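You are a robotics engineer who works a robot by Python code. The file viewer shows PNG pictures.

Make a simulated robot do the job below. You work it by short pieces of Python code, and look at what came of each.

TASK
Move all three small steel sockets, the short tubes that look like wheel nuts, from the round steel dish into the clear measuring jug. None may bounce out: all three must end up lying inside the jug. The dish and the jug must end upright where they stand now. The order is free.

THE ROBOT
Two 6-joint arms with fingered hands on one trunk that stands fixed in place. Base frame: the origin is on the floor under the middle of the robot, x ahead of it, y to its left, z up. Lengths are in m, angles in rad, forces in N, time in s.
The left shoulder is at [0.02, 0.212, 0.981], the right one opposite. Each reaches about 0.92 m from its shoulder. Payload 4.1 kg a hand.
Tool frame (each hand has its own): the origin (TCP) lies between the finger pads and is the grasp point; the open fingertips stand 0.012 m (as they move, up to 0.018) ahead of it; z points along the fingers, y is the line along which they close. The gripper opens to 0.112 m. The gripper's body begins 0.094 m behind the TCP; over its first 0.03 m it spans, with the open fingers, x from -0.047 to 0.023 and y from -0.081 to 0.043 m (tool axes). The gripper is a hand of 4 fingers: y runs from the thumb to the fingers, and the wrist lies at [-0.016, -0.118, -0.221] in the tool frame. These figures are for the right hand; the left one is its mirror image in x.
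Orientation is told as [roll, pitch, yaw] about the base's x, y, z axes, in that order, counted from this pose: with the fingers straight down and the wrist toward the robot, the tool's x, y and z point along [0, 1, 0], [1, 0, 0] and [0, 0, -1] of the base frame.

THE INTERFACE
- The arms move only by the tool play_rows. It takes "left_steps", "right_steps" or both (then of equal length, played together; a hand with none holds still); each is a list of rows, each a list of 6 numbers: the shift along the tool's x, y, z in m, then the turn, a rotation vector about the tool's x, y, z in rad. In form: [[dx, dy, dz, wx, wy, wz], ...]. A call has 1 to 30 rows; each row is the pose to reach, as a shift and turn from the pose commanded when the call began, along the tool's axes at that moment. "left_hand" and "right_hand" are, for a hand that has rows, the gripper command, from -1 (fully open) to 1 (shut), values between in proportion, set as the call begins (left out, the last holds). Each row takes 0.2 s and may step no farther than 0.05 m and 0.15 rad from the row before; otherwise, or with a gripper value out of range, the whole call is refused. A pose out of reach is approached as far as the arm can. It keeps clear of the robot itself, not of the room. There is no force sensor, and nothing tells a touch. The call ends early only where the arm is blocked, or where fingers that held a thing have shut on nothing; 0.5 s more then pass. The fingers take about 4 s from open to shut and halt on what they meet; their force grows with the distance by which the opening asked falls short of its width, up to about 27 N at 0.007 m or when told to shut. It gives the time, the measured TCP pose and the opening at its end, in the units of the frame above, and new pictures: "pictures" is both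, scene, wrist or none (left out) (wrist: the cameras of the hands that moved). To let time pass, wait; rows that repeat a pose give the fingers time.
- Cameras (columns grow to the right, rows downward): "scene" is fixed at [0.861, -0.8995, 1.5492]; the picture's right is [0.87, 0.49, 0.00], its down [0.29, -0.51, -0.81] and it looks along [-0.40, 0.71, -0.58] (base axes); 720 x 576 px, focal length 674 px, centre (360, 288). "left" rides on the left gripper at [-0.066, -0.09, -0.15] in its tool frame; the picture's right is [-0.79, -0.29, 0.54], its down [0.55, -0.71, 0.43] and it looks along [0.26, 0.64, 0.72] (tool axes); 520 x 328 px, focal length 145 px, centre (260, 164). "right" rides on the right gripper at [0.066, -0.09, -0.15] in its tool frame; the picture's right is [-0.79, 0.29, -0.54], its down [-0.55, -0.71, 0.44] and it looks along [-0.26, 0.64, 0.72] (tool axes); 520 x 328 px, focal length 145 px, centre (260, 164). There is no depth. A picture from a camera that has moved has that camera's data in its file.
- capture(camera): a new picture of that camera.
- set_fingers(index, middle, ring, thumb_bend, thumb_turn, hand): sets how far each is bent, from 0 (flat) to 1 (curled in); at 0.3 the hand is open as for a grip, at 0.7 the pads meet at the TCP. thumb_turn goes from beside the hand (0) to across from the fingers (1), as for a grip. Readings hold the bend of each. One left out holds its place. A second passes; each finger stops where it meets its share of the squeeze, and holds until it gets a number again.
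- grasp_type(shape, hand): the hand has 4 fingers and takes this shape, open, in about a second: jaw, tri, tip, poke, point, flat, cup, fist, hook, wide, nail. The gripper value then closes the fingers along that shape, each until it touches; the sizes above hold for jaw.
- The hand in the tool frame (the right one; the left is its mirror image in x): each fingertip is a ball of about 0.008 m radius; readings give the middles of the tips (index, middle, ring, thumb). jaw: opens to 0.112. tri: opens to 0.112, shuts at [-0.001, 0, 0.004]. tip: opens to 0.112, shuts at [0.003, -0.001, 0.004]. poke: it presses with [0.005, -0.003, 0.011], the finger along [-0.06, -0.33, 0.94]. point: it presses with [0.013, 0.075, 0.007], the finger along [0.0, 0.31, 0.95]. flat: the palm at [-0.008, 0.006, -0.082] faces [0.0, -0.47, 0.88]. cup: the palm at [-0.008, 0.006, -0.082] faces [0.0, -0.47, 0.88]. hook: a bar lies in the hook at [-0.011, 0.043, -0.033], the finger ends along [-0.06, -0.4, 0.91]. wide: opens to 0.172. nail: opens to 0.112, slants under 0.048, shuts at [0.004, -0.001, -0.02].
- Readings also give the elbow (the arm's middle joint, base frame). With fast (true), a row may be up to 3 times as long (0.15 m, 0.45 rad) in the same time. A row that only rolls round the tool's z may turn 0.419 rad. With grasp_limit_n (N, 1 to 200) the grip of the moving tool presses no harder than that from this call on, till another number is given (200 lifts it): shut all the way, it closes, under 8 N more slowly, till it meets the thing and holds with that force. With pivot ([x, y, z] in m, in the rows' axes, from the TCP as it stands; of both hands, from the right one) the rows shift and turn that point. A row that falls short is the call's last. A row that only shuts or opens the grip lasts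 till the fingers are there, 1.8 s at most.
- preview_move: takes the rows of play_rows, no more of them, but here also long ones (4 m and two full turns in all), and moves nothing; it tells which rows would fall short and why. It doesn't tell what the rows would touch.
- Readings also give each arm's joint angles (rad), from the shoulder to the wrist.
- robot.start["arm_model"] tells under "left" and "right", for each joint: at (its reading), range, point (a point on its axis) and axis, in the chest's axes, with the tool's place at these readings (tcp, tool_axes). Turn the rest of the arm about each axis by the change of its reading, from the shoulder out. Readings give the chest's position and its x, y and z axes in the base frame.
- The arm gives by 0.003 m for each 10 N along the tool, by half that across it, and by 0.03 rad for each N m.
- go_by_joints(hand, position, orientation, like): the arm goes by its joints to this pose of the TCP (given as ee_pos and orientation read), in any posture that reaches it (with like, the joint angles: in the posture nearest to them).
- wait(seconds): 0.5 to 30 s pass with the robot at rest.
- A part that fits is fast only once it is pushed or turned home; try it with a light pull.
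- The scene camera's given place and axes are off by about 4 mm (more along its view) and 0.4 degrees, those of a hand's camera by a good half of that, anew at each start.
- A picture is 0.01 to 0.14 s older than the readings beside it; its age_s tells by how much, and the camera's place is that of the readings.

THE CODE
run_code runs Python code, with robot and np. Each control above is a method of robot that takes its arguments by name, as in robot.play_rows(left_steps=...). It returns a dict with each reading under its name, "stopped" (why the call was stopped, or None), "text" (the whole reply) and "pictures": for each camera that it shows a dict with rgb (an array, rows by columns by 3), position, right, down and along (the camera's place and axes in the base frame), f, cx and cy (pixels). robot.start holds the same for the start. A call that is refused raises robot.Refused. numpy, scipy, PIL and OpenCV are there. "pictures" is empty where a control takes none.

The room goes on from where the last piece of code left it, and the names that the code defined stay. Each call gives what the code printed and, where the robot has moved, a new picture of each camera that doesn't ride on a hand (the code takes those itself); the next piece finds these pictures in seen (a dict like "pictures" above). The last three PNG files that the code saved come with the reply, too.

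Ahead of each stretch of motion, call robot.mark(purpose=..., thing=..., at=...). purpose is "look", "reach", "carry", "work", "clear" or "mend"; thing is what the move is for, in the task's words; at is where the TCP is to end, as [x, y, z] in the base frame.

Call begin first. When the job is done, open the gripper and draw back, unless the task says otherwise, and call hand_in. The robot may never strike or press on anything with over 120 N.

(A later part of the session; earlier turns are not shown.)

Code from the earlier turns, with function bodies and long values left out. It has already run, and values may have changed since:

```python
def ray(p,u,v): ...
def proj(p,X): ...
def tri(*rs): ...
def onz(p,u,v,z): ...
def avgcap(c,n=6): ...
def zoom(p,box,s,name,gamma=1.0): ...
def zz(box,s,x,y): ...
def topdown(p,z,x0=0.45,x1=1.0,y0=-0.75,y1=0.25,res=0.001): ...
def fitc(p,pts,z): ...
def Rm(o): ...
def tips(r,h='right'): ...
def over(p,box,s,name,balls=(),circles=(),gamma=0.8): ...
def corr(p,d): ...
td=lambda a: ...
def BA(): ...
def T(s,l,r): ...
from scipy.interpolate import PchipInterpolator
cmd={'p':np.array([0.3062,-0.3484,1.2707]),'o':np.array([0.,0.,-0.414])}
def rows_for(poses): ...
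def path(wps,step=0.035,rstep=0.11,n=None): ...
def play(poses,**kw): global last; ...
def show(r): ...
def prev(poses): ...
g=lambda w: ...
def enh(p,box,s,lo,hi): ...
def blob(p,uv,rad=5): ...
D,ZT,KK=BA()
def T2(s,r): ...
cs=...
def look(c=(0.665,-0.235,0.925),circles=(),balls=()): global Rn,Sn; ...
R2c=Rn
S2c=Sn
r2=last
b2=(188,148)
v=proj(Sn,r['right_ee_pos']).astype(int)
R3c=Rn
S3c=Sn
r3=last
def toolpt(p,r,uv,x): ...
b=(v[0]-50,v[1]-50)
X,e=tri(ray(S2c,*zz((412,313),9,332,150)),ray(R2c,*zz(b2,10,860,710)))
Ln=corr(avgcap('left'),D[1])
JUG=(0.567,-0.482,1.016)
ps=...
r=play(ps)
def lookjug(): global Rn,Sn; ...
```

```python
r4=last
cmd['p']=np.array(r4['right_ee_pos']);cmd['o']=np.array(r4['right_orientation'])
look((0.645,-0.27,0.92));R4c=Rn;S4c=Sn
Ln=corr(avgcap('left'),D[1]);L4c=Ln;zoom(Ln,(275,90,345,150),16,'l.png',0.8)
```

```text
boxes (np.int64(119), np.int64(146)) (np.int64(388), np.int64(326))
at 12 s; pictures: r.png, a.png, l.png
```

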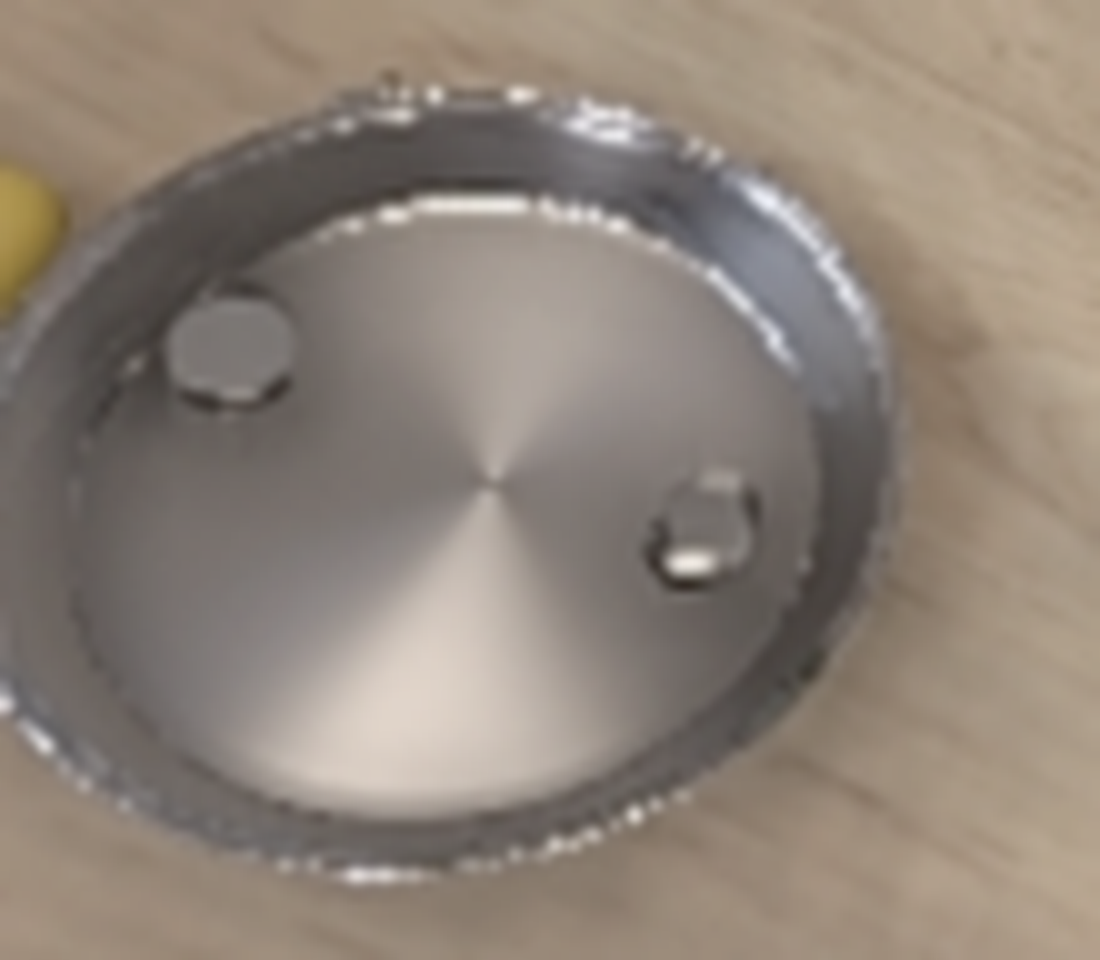

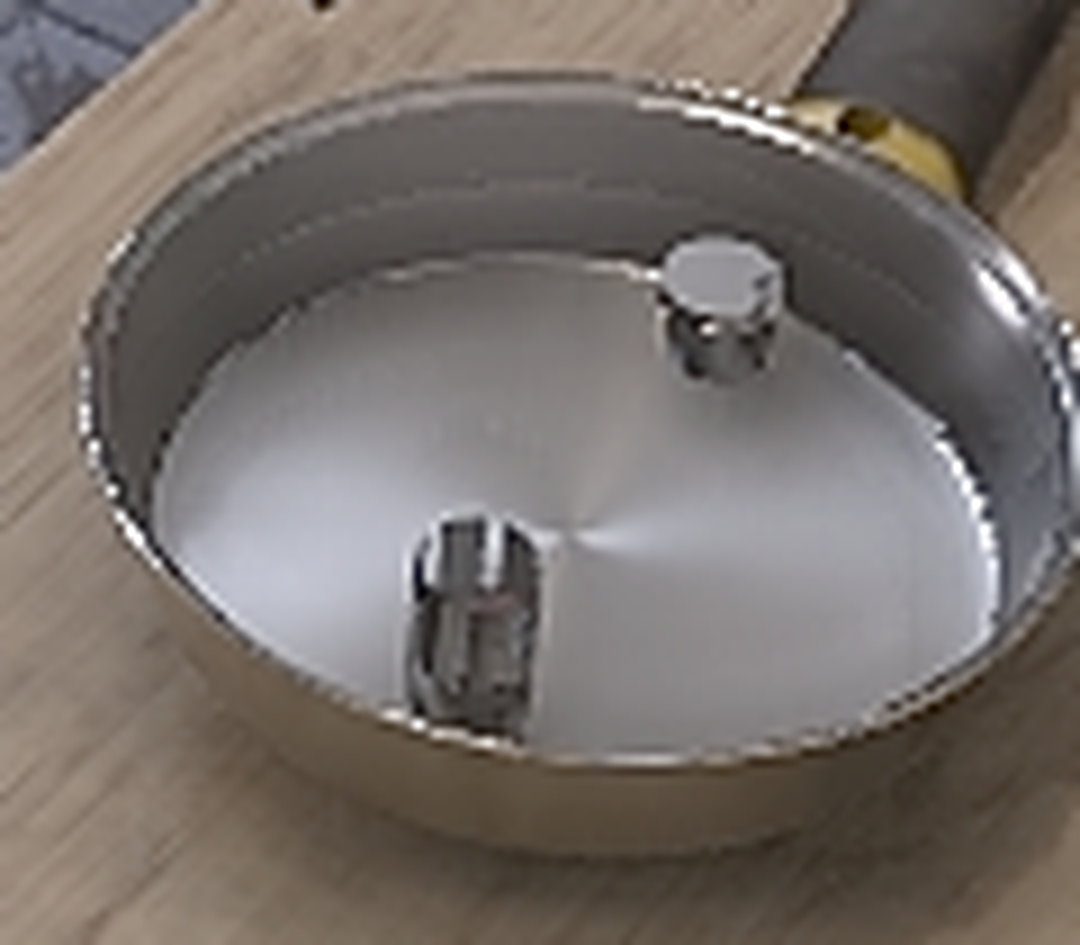

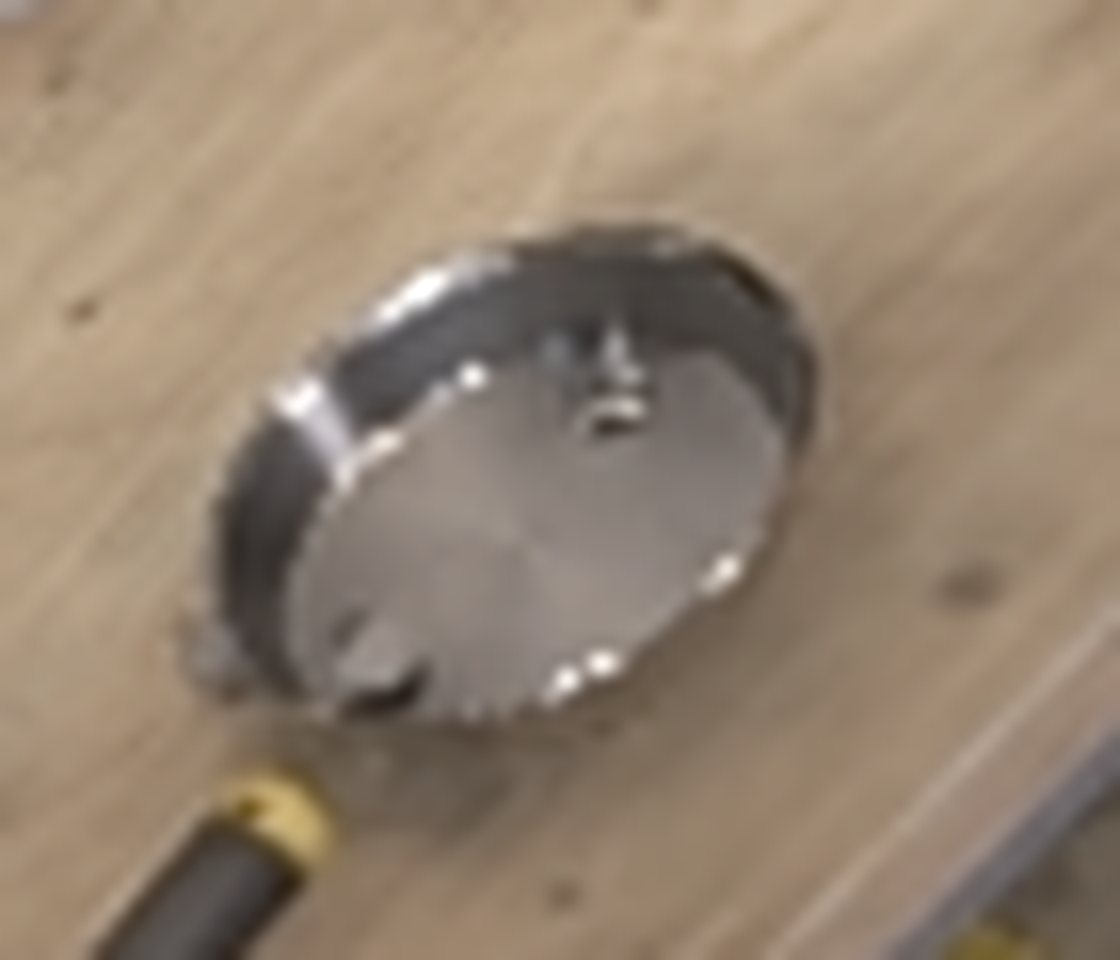

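```python
b4r,b4s=(119,146),(388,326)
def T4(s,r):
    X,e=tri(ray(S4c,*zz(b4s,9,*s)),ray(R4c,*zz(b4r,10,*r)));return np.round(X,4),np.round(e,4)
print('dish',T4((570,539),(491,484)))
print('flat',T4((722,279),(231,344)))
print('tall top',T4((478,556),(712,517)))
print('tall mid',T4((472,635),(702,530)))
cs4=[((0.6525,-0.301,z),0.0092) for z in (0.9115,0.9275,0.9415)]+[((0.6474,-0.2096,z),0.009) for z in (0.9115,0.9276)]
over(S4c,(415,340,495,420),13,'a.png',circles=cs4,gamma=0.7)
over(R4c,(125,160,205,220),14,'r.png',circles=cs4,gamma=0.7)
enh(S4c,(415,340,495,420),13,10,200).save('l.png')
```

```text
dish (array([ 0.6438, -0.2593,  0.9115]), array([0.0008, 0.0008]))
flat (array([ 0.6472, -0.2104,  0.9273]), array([0.0007, 0.0007]))
tall top (array([ 0.6435, -0.2988,  0.9411]), array([0.0011, 0.0011]))
tall mid (array([ 0.6445, -0.2992,  0.9263]), array([0.0005, 0.0005]))
at 12 s; pictures: a.png, r.png, l.png
```

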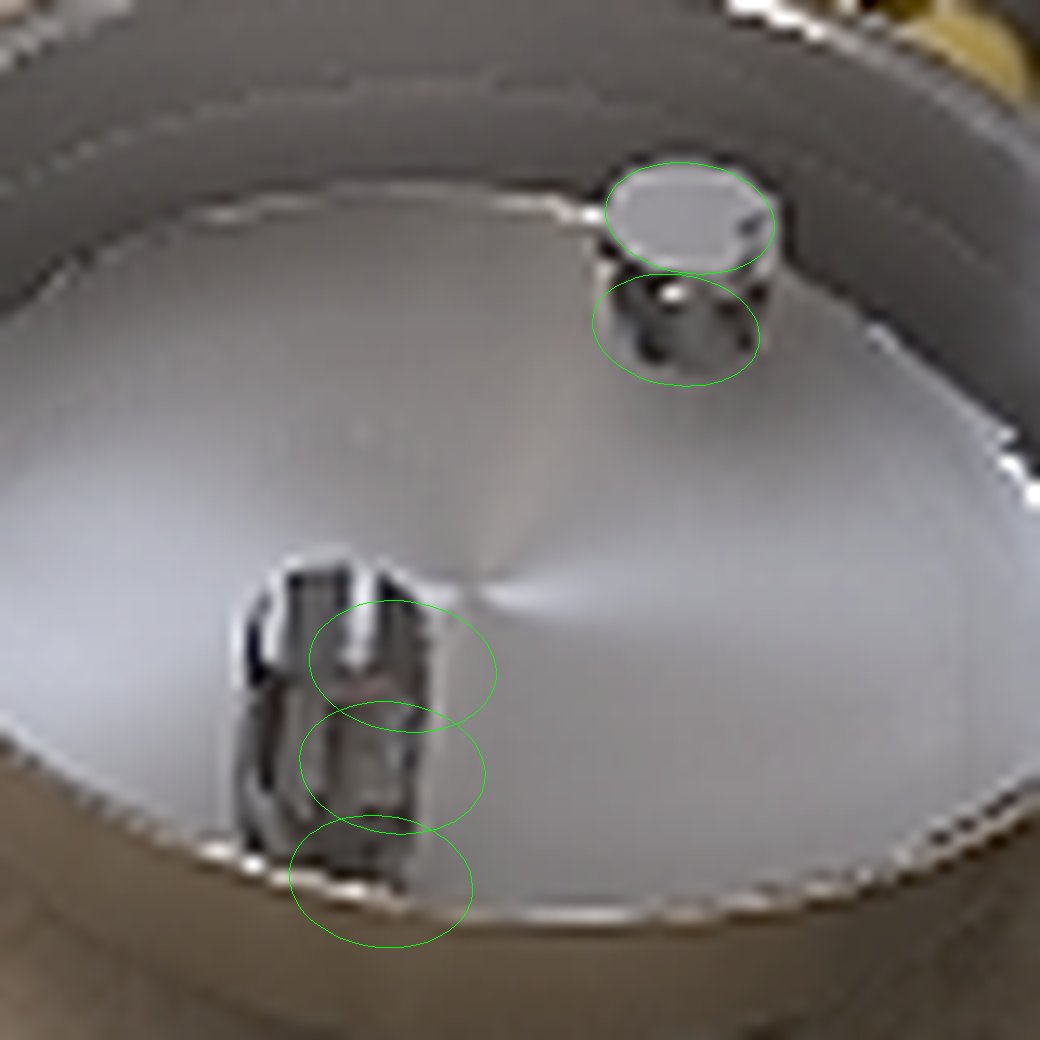

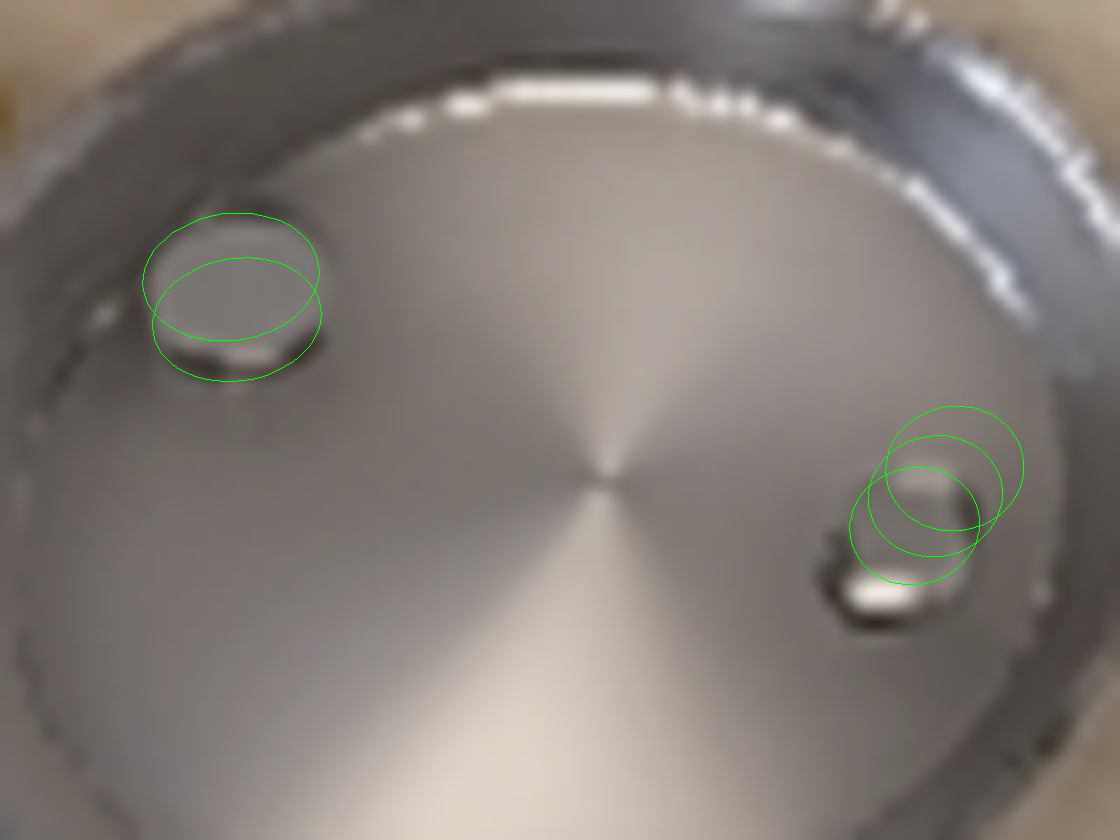

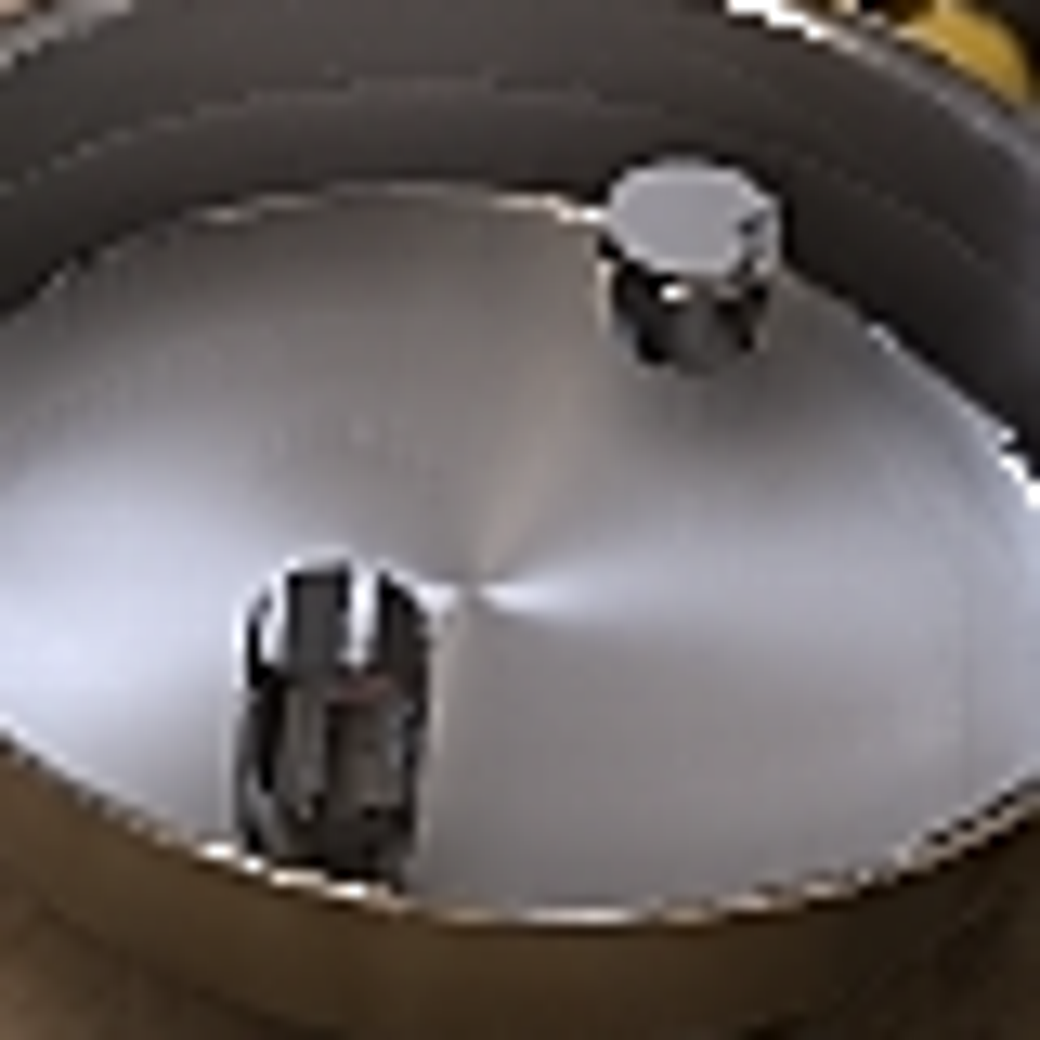

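```python
DC=np.array([0.644,-0.259])
def seg(a,b,r0,r1,n=10):
    t=np.linspace(0,1,n)[:,None];return np.c_[np.array(a)*(1-t)+np.array(b)*t,r0*(1-t)+r1*t]
def hand(w,shape):
    d=(w-0.035)/2
    H={'idx':seg((0.0087,0.0239+d,0.004),(0.010,0.044+0.6*d,-0.039),0.008,0.0105),
       'th':np.r_[seg((0,-0.0262-d,0.003),(0,-0.0356-1.1*d,-0.0185),0.009,0.012),seg((0,-0.0356-1.1*d,-0.0185),(0.002,-0.043-d,-0.054),0.012,0.012)],
       'ring':seg((-0.031,0.0257,-0.037),(-0.027,-0.02,-0.042),0.011,0.008)}
    H['mid']=seg((-0.011,0.024+d,0.004),(-0.011,0.047+0.6*d,-0.037),0.008,0.0105) if shape=='tri' else seg((-0.011,0.033,-0.033),(-0.011,-0.016,-0.034),0.011,0.008)
    return H
def wall_d(X):
    q=np.c_[np.linalg.norm(X[:,:2]-DC,axis=1),X[:,2]];a=np.array([0.064,0.9115]);b=np.array([0.0735,0.9405])
    t=np.clip((q-a)@(b-a)/((b-a)@(b-a)),0,1)[:,None]
    return np.linalg.norm(q-a-t*(b-a),axis=1)-0.0015
def clear(p,o,w,shape):
    return {k:round(float((wall_d(np.array(p)+v[:,:3]@Rm(o).T)-v[:,3]).min())*1000,1) for k,v in hand(w,shape).items()}
def tcp_for(c,o,shape,dx=0): return np.array(c)-Rm(o)@np.array([(-0.001 if shape=='tri' else 0.004)+dx,-0.0005,0.004])
for nm,c,yaws in [('tall',(0.6443,-0.299,0.921),(0,0.1,0.2,0.3,0.4)),('flat',(0.6473,-0.210,0.921),(-0.4,-0.3,-0.2,-0.1,0)),('out',(0.7045,-0.2006,0.909),(-1,-0.9,-0.8,-0.7,-0.6))]:
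    for sh in('tri','tip'):
        for y in yaws:
            o=(0,0,y);print(nm,sh,y,clear(tcp_for(c,o,sh),o,0.032,sh))
```

```text
tall tri 0 {'idx': 16.6, 'th': 8.6, 'ring': 9.0, 'mid': 1.2}
tall tri 0.1 {'idx': 19.6, 'th': 6.2, 'ring': 9.0, 'mid': 3.5}
tall tri 0.2 {'idx': 22.6, 'th': 3.9, 'ring': 9.1, 'mid': 5.2}
tall tri 0.3 {'idx': 25.1, 'th': 1.7, 'ring': 9.3, 'mid': 7.1}
tall tri 0.4 {'idx': 27.4, 'th': -0.3, 'ring': 9.7, 'mid': 9.1}
tall tip 0 {'idx': 13.6, 'th': 4.9, 'ring': 9.8, 'mid': 7.2}
tall tip 0.1 {'idx': 16.2, 'th': 2.7, 'ring': 9.5, 'mid': 8.2}
tall tip 0.2 {'idx': 18.4, 'th': 0.6, 'ring': 9.2, 'mid': 9.5}
tall tip 0.3 {'idx': 20.6, 'th': -1.4, 'ring': 9.0, 'mid': 11.1}
tall tip 0.4 {'idx': 22.8, 'th': -3.2, 'ring': 9.0, 'mid': 12.9}
flat tri -0.4 {'idx': 0.6, 'th': -7.7, 'ring': 32.4, 'mid': 19.0}
flat tri -0.3 {'idx': -1.4, 'th': -5.6, 'ring': 35.0, 'mid': 16.7}
flat tri -0.2 {'idx': -3.3, 'th': -3.3, 'ring': 37.7, 'mid': 13.3}
flat tri -0.1 {'idx': -5.1, 'th': -0.8, 'ring': 35.0, 'mid': 9.9}
flat tri 0 {'idx': -6.8, 'th': 1.8, 'ring': 31.5, 'mid': 6.8}
flat tip -0.4 {'idx': 5.3, 'th': -4.7, 'ring': 34.2, 'mid': 24.9}
flat tip -0.3 {'idx': 3.2, 'th': -2.2, 'ring': 37.2, 'mid': 25.7}
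flat tip -0.2 {'idx': 1.2, 'th': 0.3, 'ring': 40.2, 'mid': 22.5}
flat tip -0.1 {'idx': -0.7, 'th': 3.0, 'ring': 37.5, 'mid': 19.5}
flat tip 0 {'idx': -2.5, 'th': 5.8, 'ring': 33.7, 'mid': 16.7}
out tri -1 {'idx': 10.7, 'th': 11.4, 'ring': 6.4, 'mid': -8.3}
out tri -0.9 {'idx': 14.0, 'th': 8.5, 'ring': 6.8, 'mid': -4.1}
out tri -0.8 {'idx': 17.1, 'th': 5.4, 'ring': 3.8, 'mid': -0.2}
out tri -0.7 {'idx': 20.0, 'th': 2.2, 'ring': 1.0, 'mid': 3.5}
out tri -0.6 {'idx': 22.5, 'th': -1.2, 'ring': -1.4, 'mid': 7.1}
out tip -1 {'idx': 5.9, 'th': 7.3, 'ring': 8.5, 'mid': -5.7}
out tip -0.9 {'idx': 9.2, 'th': 4.1, 'ring': 10.7, 'mid': -7.0}
out tip -0.8 {'idx': 12.5, 'th': 0.8, 'ring': 7.6, 'mid': -6.4}
out tip -0.7 {'idx': 15.6, 'th': -2.6, 'ring': 4.1, 'mid': -5.8}
out tip -0.6 {'idx': 18.3, 'th': -6.0, 'ring': 0.9, 'mid': -5.3}
at 12 s; pictures: none, as the robot has not moved
```

```python
oA=(0,0,0.17);A=tcp_for((0.6443,-0.299,0.921),oA,'tri');print(A)
robot.mark(purpose='mend',thing='steel socket',at=[float(x) for x in A])
r=robot.grasp_type(shape='tri',hand='right');show(r)
r=play(path([(A[0]-0.002,A[1]-0.006,1.01,0,0,0.13),(A[0],A[1],0.965,*oA)],n=12),right_hand=g(0.033))
csA=[((0.6443,-0.299,z),0.0095) for z in (0.9115,0.9415)]
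look((0.645,-0.29,0.93),circles=csA)
```

```text
[ 0.64462361 -0.29792982  0.925     ]
stopped None t 12.4 pos [0.6283, -0.3634, 1.0974] ori [0.001, -0.003, -0.146] w 0.1029 
 tips [[0.0107, 0.059, 0.0042], [-0.0111, 0.054, 0.005], [-0.0265, -0.0205, -0.045], [-0.0003, -0.0599, 0.0027]] bend [0.32, 0.37, 0.94, 0.33, 0.97] q [-0.059, 0.469, 0.0, 1.152, -0.513, 0.913, 0.276]
stopped None t 15.3 pos [0.6444, -0.2965, 0.9629] ori [0.0, -0.003, 0.171] w 0.0319 
 tips [[0.0084, 0.0248, 0.0039], [-0.0103, 0.025, 0.0047], [-0.0265, -0.0205, -0.045], [0.0004, -0.0254, 0.0035]] bend [0.58, 0.58, 0.94, 0.59, 1.0] q [-0.026, 0.56, 0.0, 1.44, -0.391, 0.529, 0.017]
boxes (np.int64(186), np.int64(149)) (np.int64(383), np.int64(330))
at 15 s; pictures: scene, r.png, a.png
```

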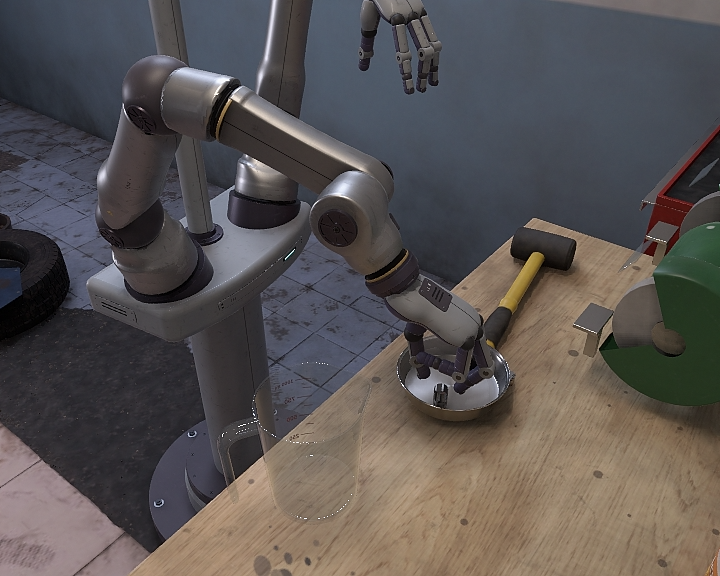

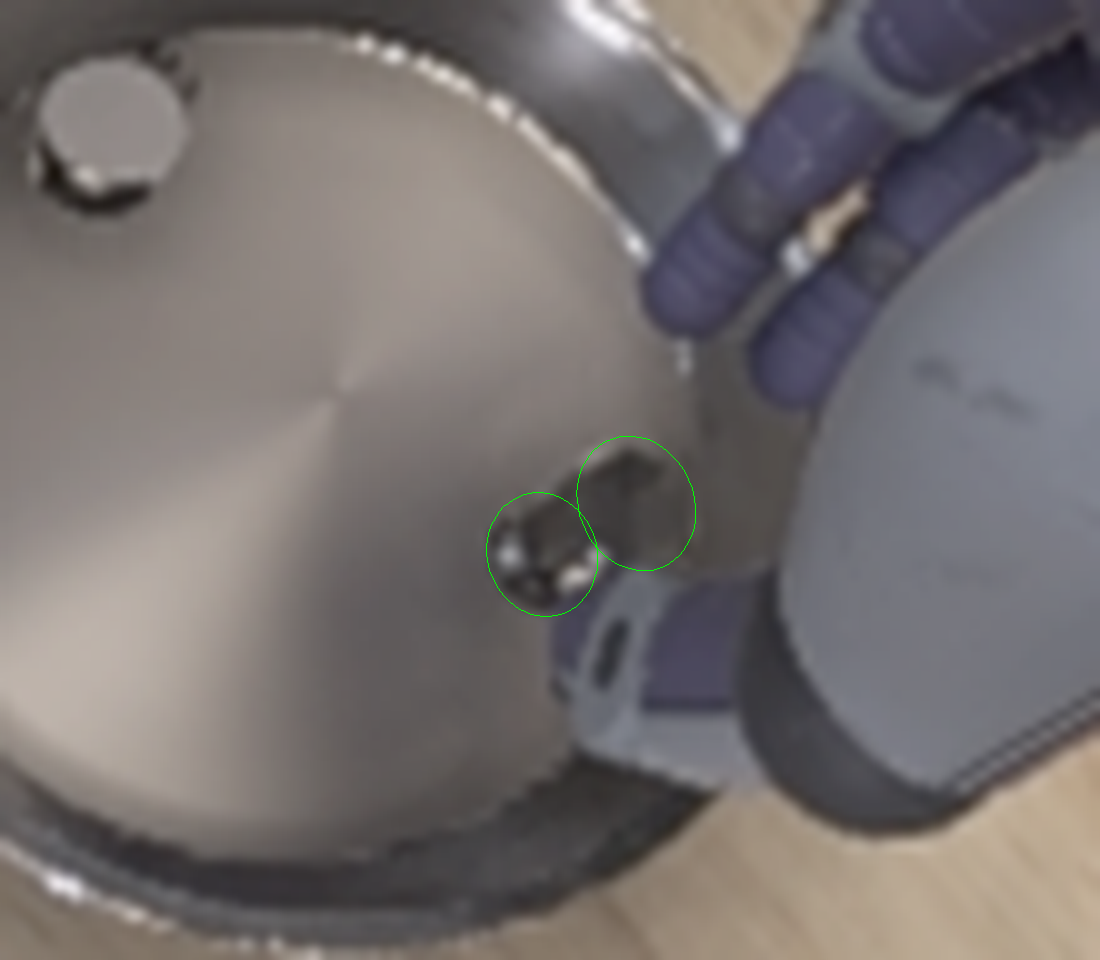

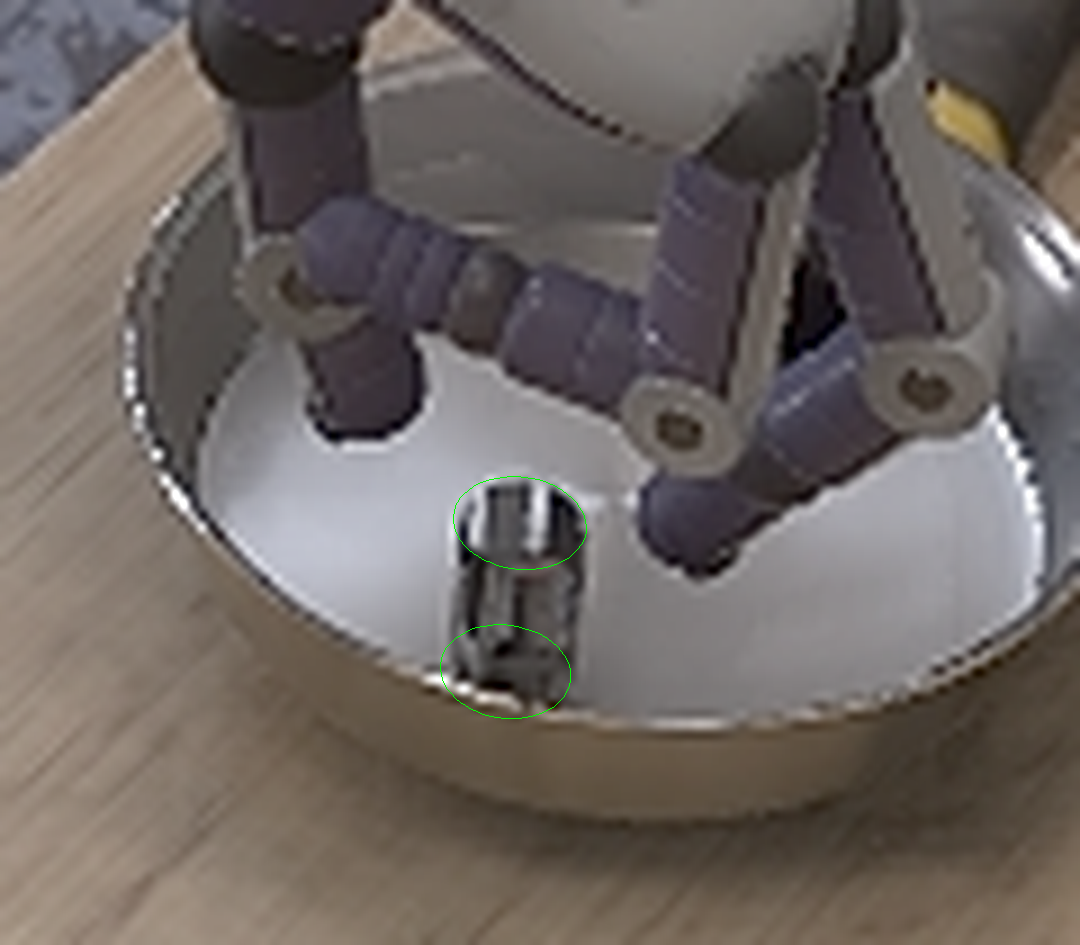

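```python
r5=last;S5c=Sn;R5c=Rn
for n,uv,x in [('midPIP',(925,390),-0.020),('midDIP',(775,478),-0.014),('midtip',(692,522),-0.0103),('ringPIP',(680,430),-0.040),('thIP',(300,285),-0.009)]: print(n,toolpt(S5c,r5,zz((383,330),9,*uv),x))
def hand(w,shape):
    d=(w-0.035)/2
    H={'idx':seg((0.0087,0.025+d,0.004),(0.010,0.045+0.6*d,-0.039),0.008,0.0105),
       'th':np.r_[seg((0,-0.0262-d,0.003),(0,-0.0356-1.1*d,-0.0185),0.009,0.012),seg((0,-0.0356-1.1*d,-0.0185),(0.002,-0.043-d,-0.054),0.012,0.012)],
       'ring':seg((-0.031,0.0257,-0.037),(-0.027,-0.02,-0.042),0.011,0.008)}
    H['mid']=seg((-0.0105,0.026+d,0.0047),(-0.011,0.055+0.6*d,-0.034),0.008,0.0105) if shape=='tri' else seg((-0.011,0.033,-0.033),(-0.011,-0.016,-0.034),0.011,0.008)
    return H
for y in (0.17,0.22,0.27,0.32):
    o=(0,0,y);print(y,clear(tcp_for((0.6446,-0.299,0.9215),o,'tri'),o,0.032,'tri'))
```

```text
midPIP [-0.02    0.0552 -0.0368]
midDIP [-0.014   0.0362 -0.0093]
midtip [-0.0103  0.025   0.0059]
ringPIP [-0.04    0.0264 -0.0383]
thIP [-0.009  -0.0334 -0.0199]
0.17 {'idx': 21.0, 'th': 4.9, 'ring': 9.5, 'mid': 1.3}
0.22 {'idx': 22.5, 'th': 3.8, 'ring': 9.6, 'mid': 2.6}
0.27 {'idx': 23.9, 'th': 2.7, 'ring': 9.7, 'mid': 4.0}
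0.32 {'idx': 25.1, 'th': 1.6, 'ring': 9.8, 'mid': 5.4}
at 15 s; pictures: none, as the robot has not moved
```

```python
def path(wps,step=0.035,rstep=0.11,n=None,ease=0.85):
    W=np.array([[*cmd['p'],*cmd['o']]]+[list(w) for w in wps],float)
    d=np.diff(W,axis=0);sg=np.maximum(np.linalg.norm(d[:,:3],axis=1)/step,np.linalg.norm(d[:,3:],axis=1)/rstep)
    s=np.r_[0,np.cumsum(sg)];f=PchipInterpolator(s,W)
    n=n or int(np.ceil(s[-1]*(1+ease/2)))+1
    t=np.linspace(0,1,n+1)[1:];e=(1-ease)*t+ease*(3*t*t-2*t**3)
    return f(e*s[-1])
oA=(0,0,0.25);A=tcp_for((0.6446,-0.299,0.9215),oA,'tri');print(A)
robot.mark(purpose='mend',thing='steel socket',at=[float(x) for x in A])
r=play(path([(*A,*oA)],n=5))
if r['stopped'] is None and np.linalg.norm(np.array(r['right_ee_pos'])-A)<0.003:
    r=play([(*A,*oA)],right_hand=1,grasp_limit_n=8)
look((0.645,-0.29,0.93),circles=csA)
```

```text
[ 0.64483705 -0.29790739  0.9255    ]
stopped None t 16.6 pos [0.6449, -0.297, 0.9271] ori [-0.003, -0.003, 0.248] w 0.0323 
 tips [[0.0084, 0.0248, 0.0039], [-0.0103, 0.025, 0.0047], [-0.0265, -0.0205, -0.045], [0.0008, -0.025, 0.0032]] bend [0.58, 0.58, 0.94, 0.59, 1.0] q [0.01, 0.6, 0.0, 1.459, -0.291, 0.464, -0.154]
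stopped None t 18.5 pos [0.6449, -0.2971, 0.9267] ori [-0.002, 0.0, 0.249] w 0.0104 
 tips [[0.0074, 0.0091, 0.004], [-0.0109, 0.0114, 0.004], [-0.0271, -0.0228, -0.0552], [-0.0008, -0.0152, 0.0038]] bend [0.7, 0.68, 0.99, 0.65, 1.0] q [0.01, 0.602, 0.0, 1.459, -0.29, 0.466, -0.154]
boxes (np.int64(199), np.int64(140)) (np.int64(383), np.int64(330))
at 19 s; pictures: scene, r.png, a.png
```

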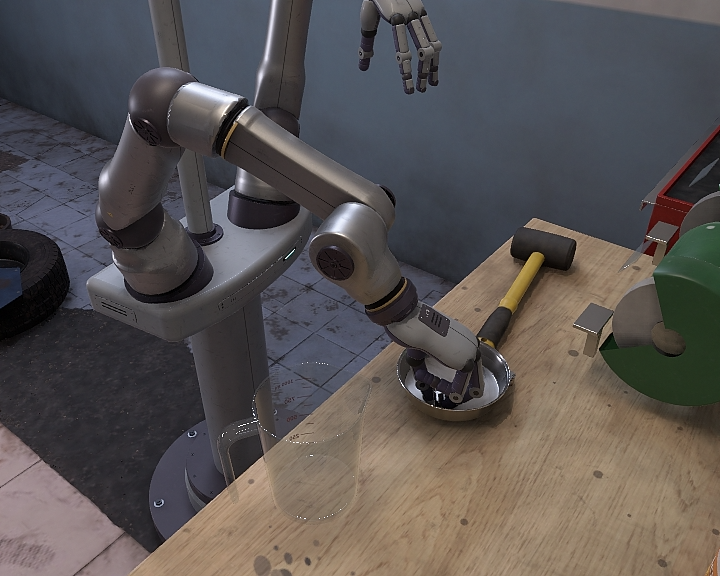

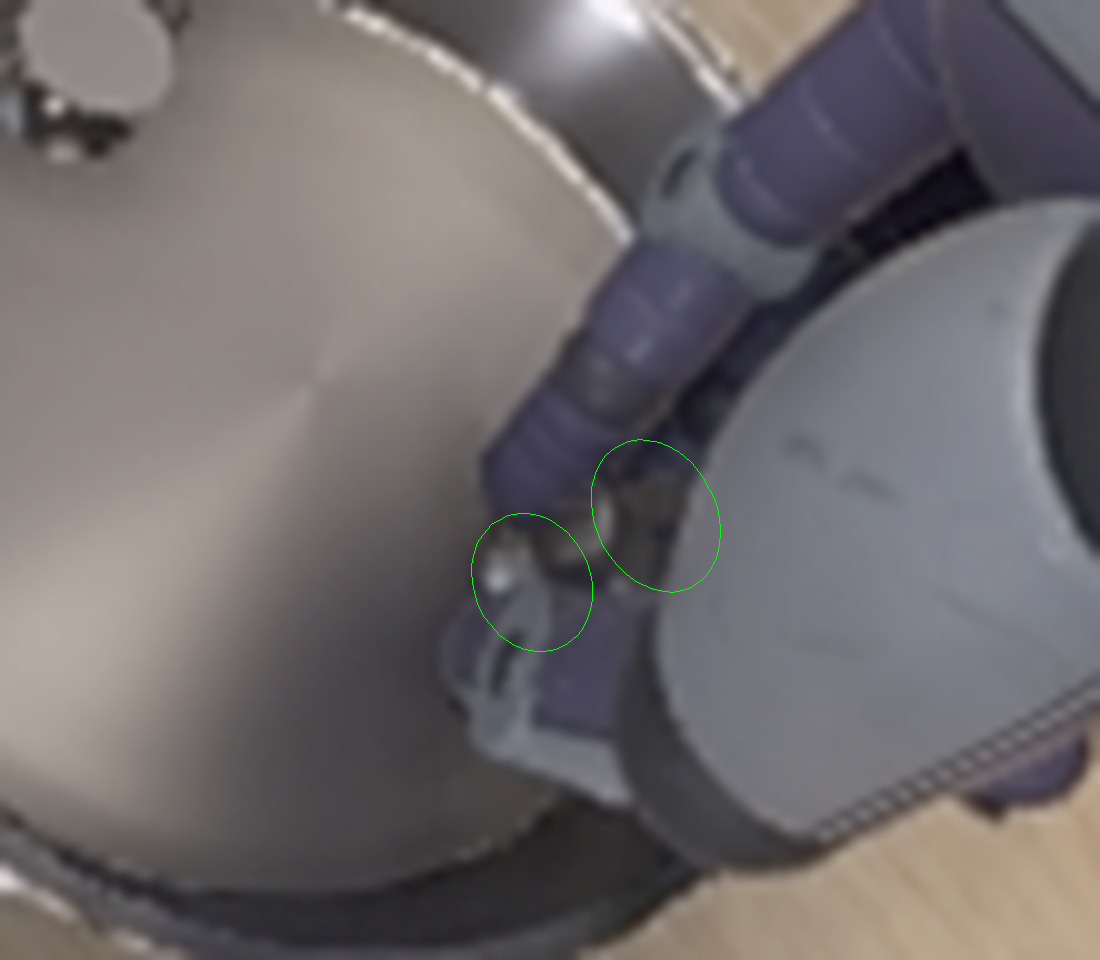

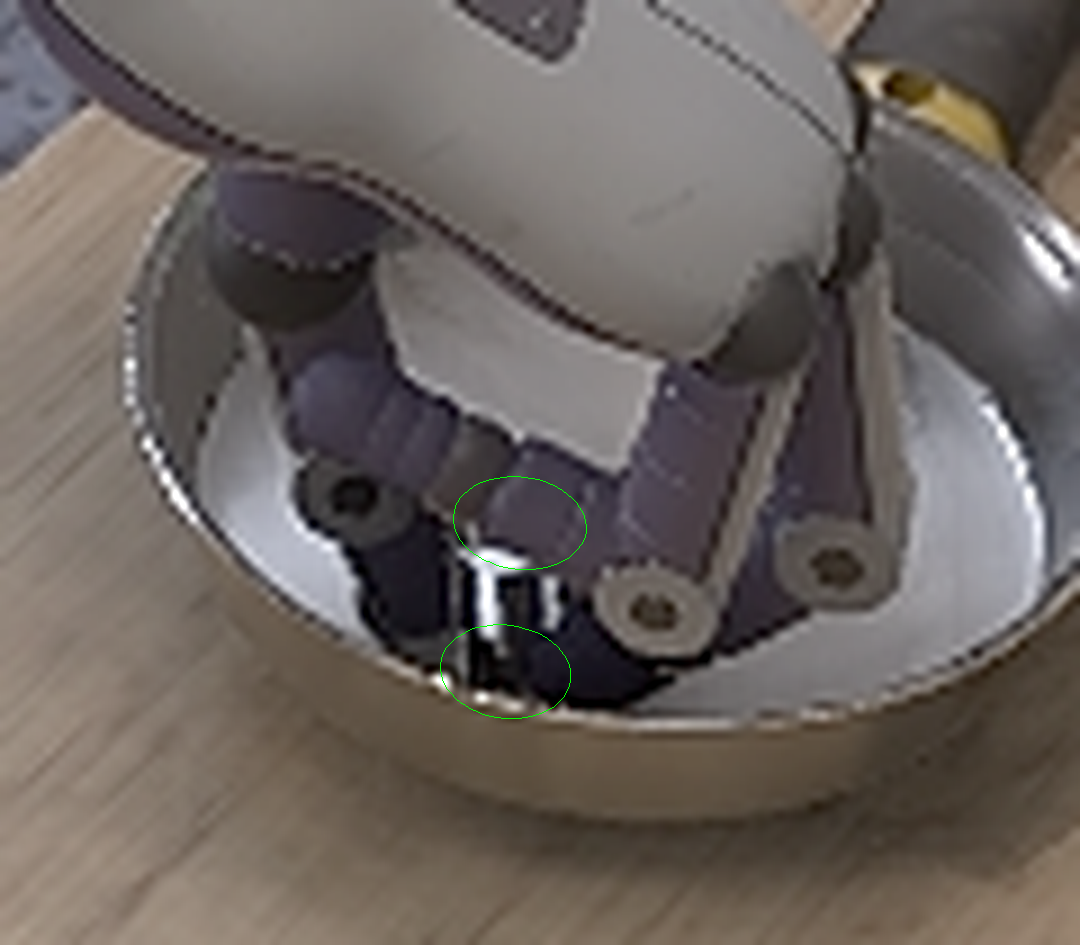

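```python
JUG=(0.562,-0.4805,1.021);yj=0.05
robot.mark(purpose='carry',thing='steel socket',at=list(JUG))
ps=path([(A[0],A[1],0.97,*oA),(0.635,-0.33,1.07,0,0,0.19),(0.60,-0.415,1.088,0,0,0.11),(0.565,-0.475,1.075,0,0,yj),(JUG[0],JUG[1],1.045,0,0,yj),(*JUG,0,0,yj)],step=0.03)
print(len(ps),np.round(np.linalg.norm(np.diff(ps[:,:3],axis=0),axis=1),3))
pv=robot.preview_move(right_steps=rows_for(ps))['text'];print(pv)
if pv.startswith('every row'):
    r=play(ps)
lookjug()
```

```text
19 [0.01  0.014 0.018 0.023 0.027 0.028 0.022 0.019 0.029 0.031 0.028 0.03
 0.024 0.013 0.02  0.015 0.01  0.005]
every row is in reach
right fingertips at the last pose, as now bent (base frame): [[0.569, -0.473, 1.016], [0.572, -0.491, 1.016], [0.539, -0.509, 1.075], [0.546, -0.481, 1.017]]
stopped None t 22.8 pos [0.5593, -0.4796, 1.0214] ori [0.002, 0.002, 0.053] w 0.0088 
 tips [[0.0074, 0.0091, 0.004], [-0.0109, 0.0114, 0.004], [-0.0287, -0.0244, -0.0628], [-0.0008, -0.0152, 0.0038]] bend [0.69, 0.68, 1.0, 0.65, 1.0] q [0.272, 0.384, 0.0, 1.285, -0.101, 0.775, -0.398]
at 23 s; pictures: scene, a.png, r.png
```

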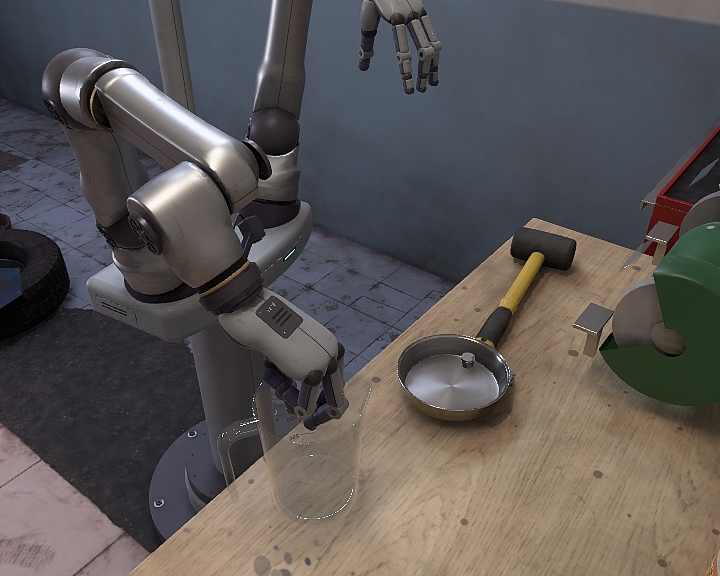

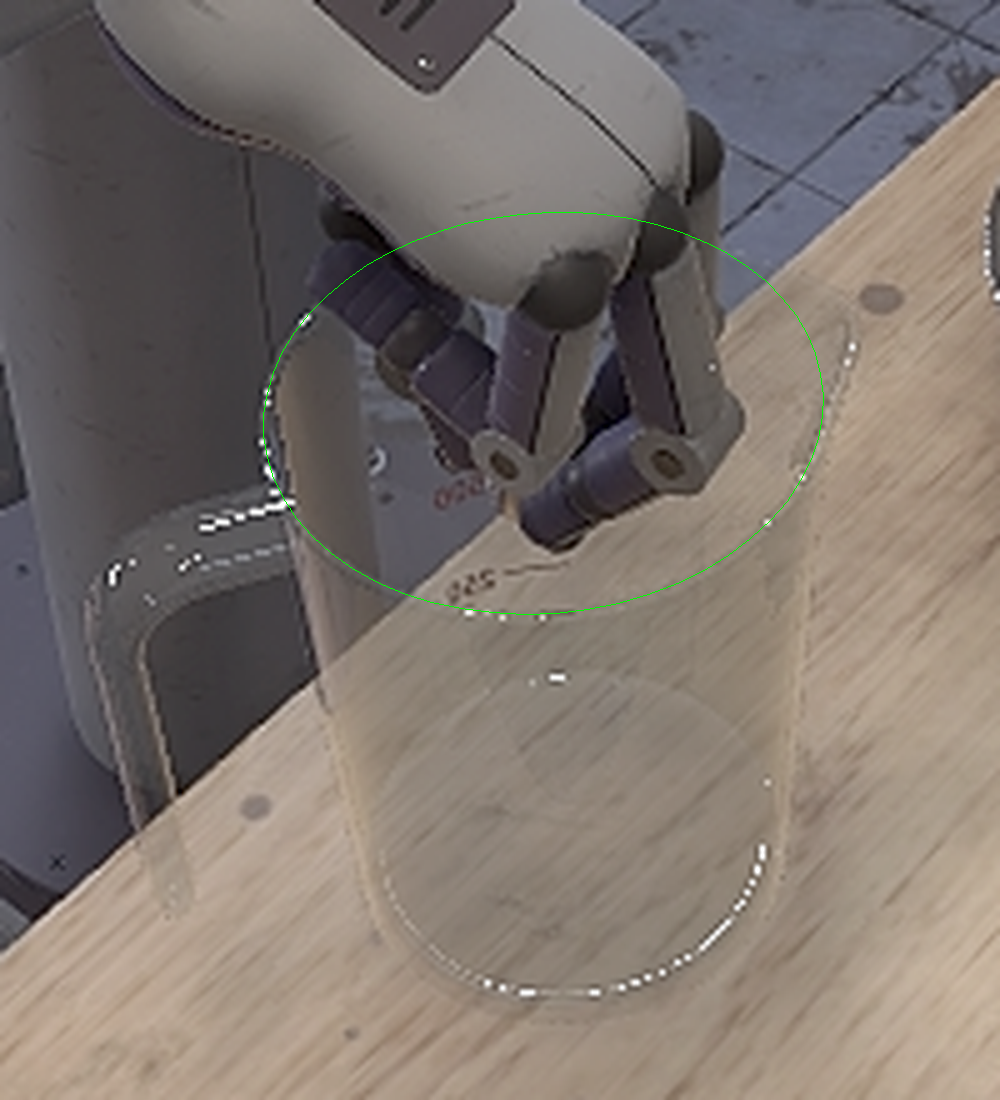

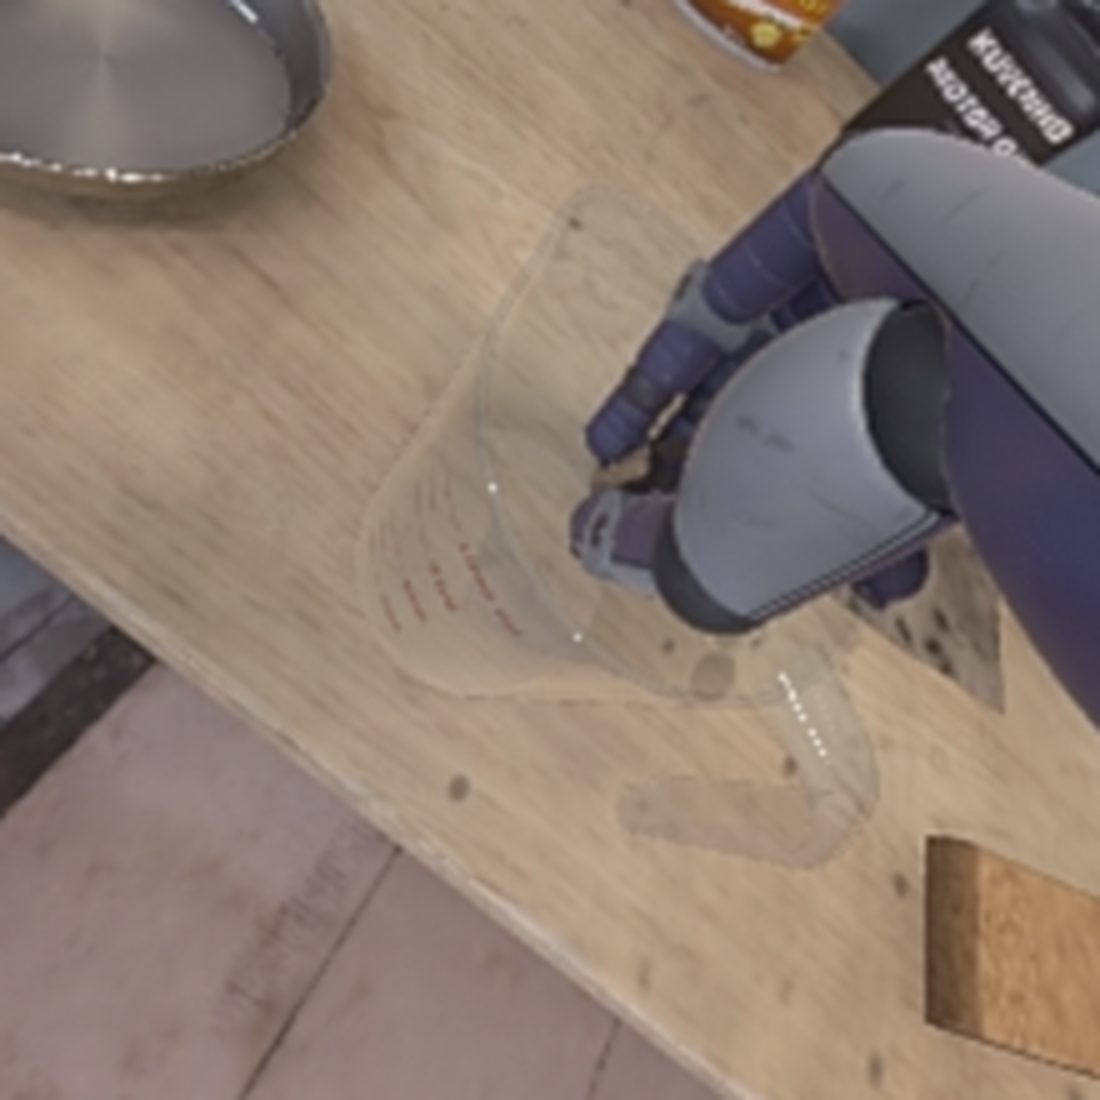

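```python
robot.mark(purpose='clear',thing='steel socket',at=list(JUG))
r=play([(*JUG,0,0,yj)],right_hand=g(0.028))
lookjug()
```

```text
stopped None t 24.3 pos [0.5593, -0.4796, 1.0214] ori [0.002, 0.002, 0.053] w 0.0269 
 tips [[0.0079, 0.0221, 0.0033], [-0.0105, 0.0218, 0.0053], [-0.0264, -0.022, -0.0453], [0.0005, -0.0223, 0.0035]] bend [0.6, 0.6, 0.94, 0.6, 1.0] q [0.272, 0.384, 0.0, 1.285, -0.101, 0.775, -0.398]
at 24 s; pictures: scene, a.png, r.png
```

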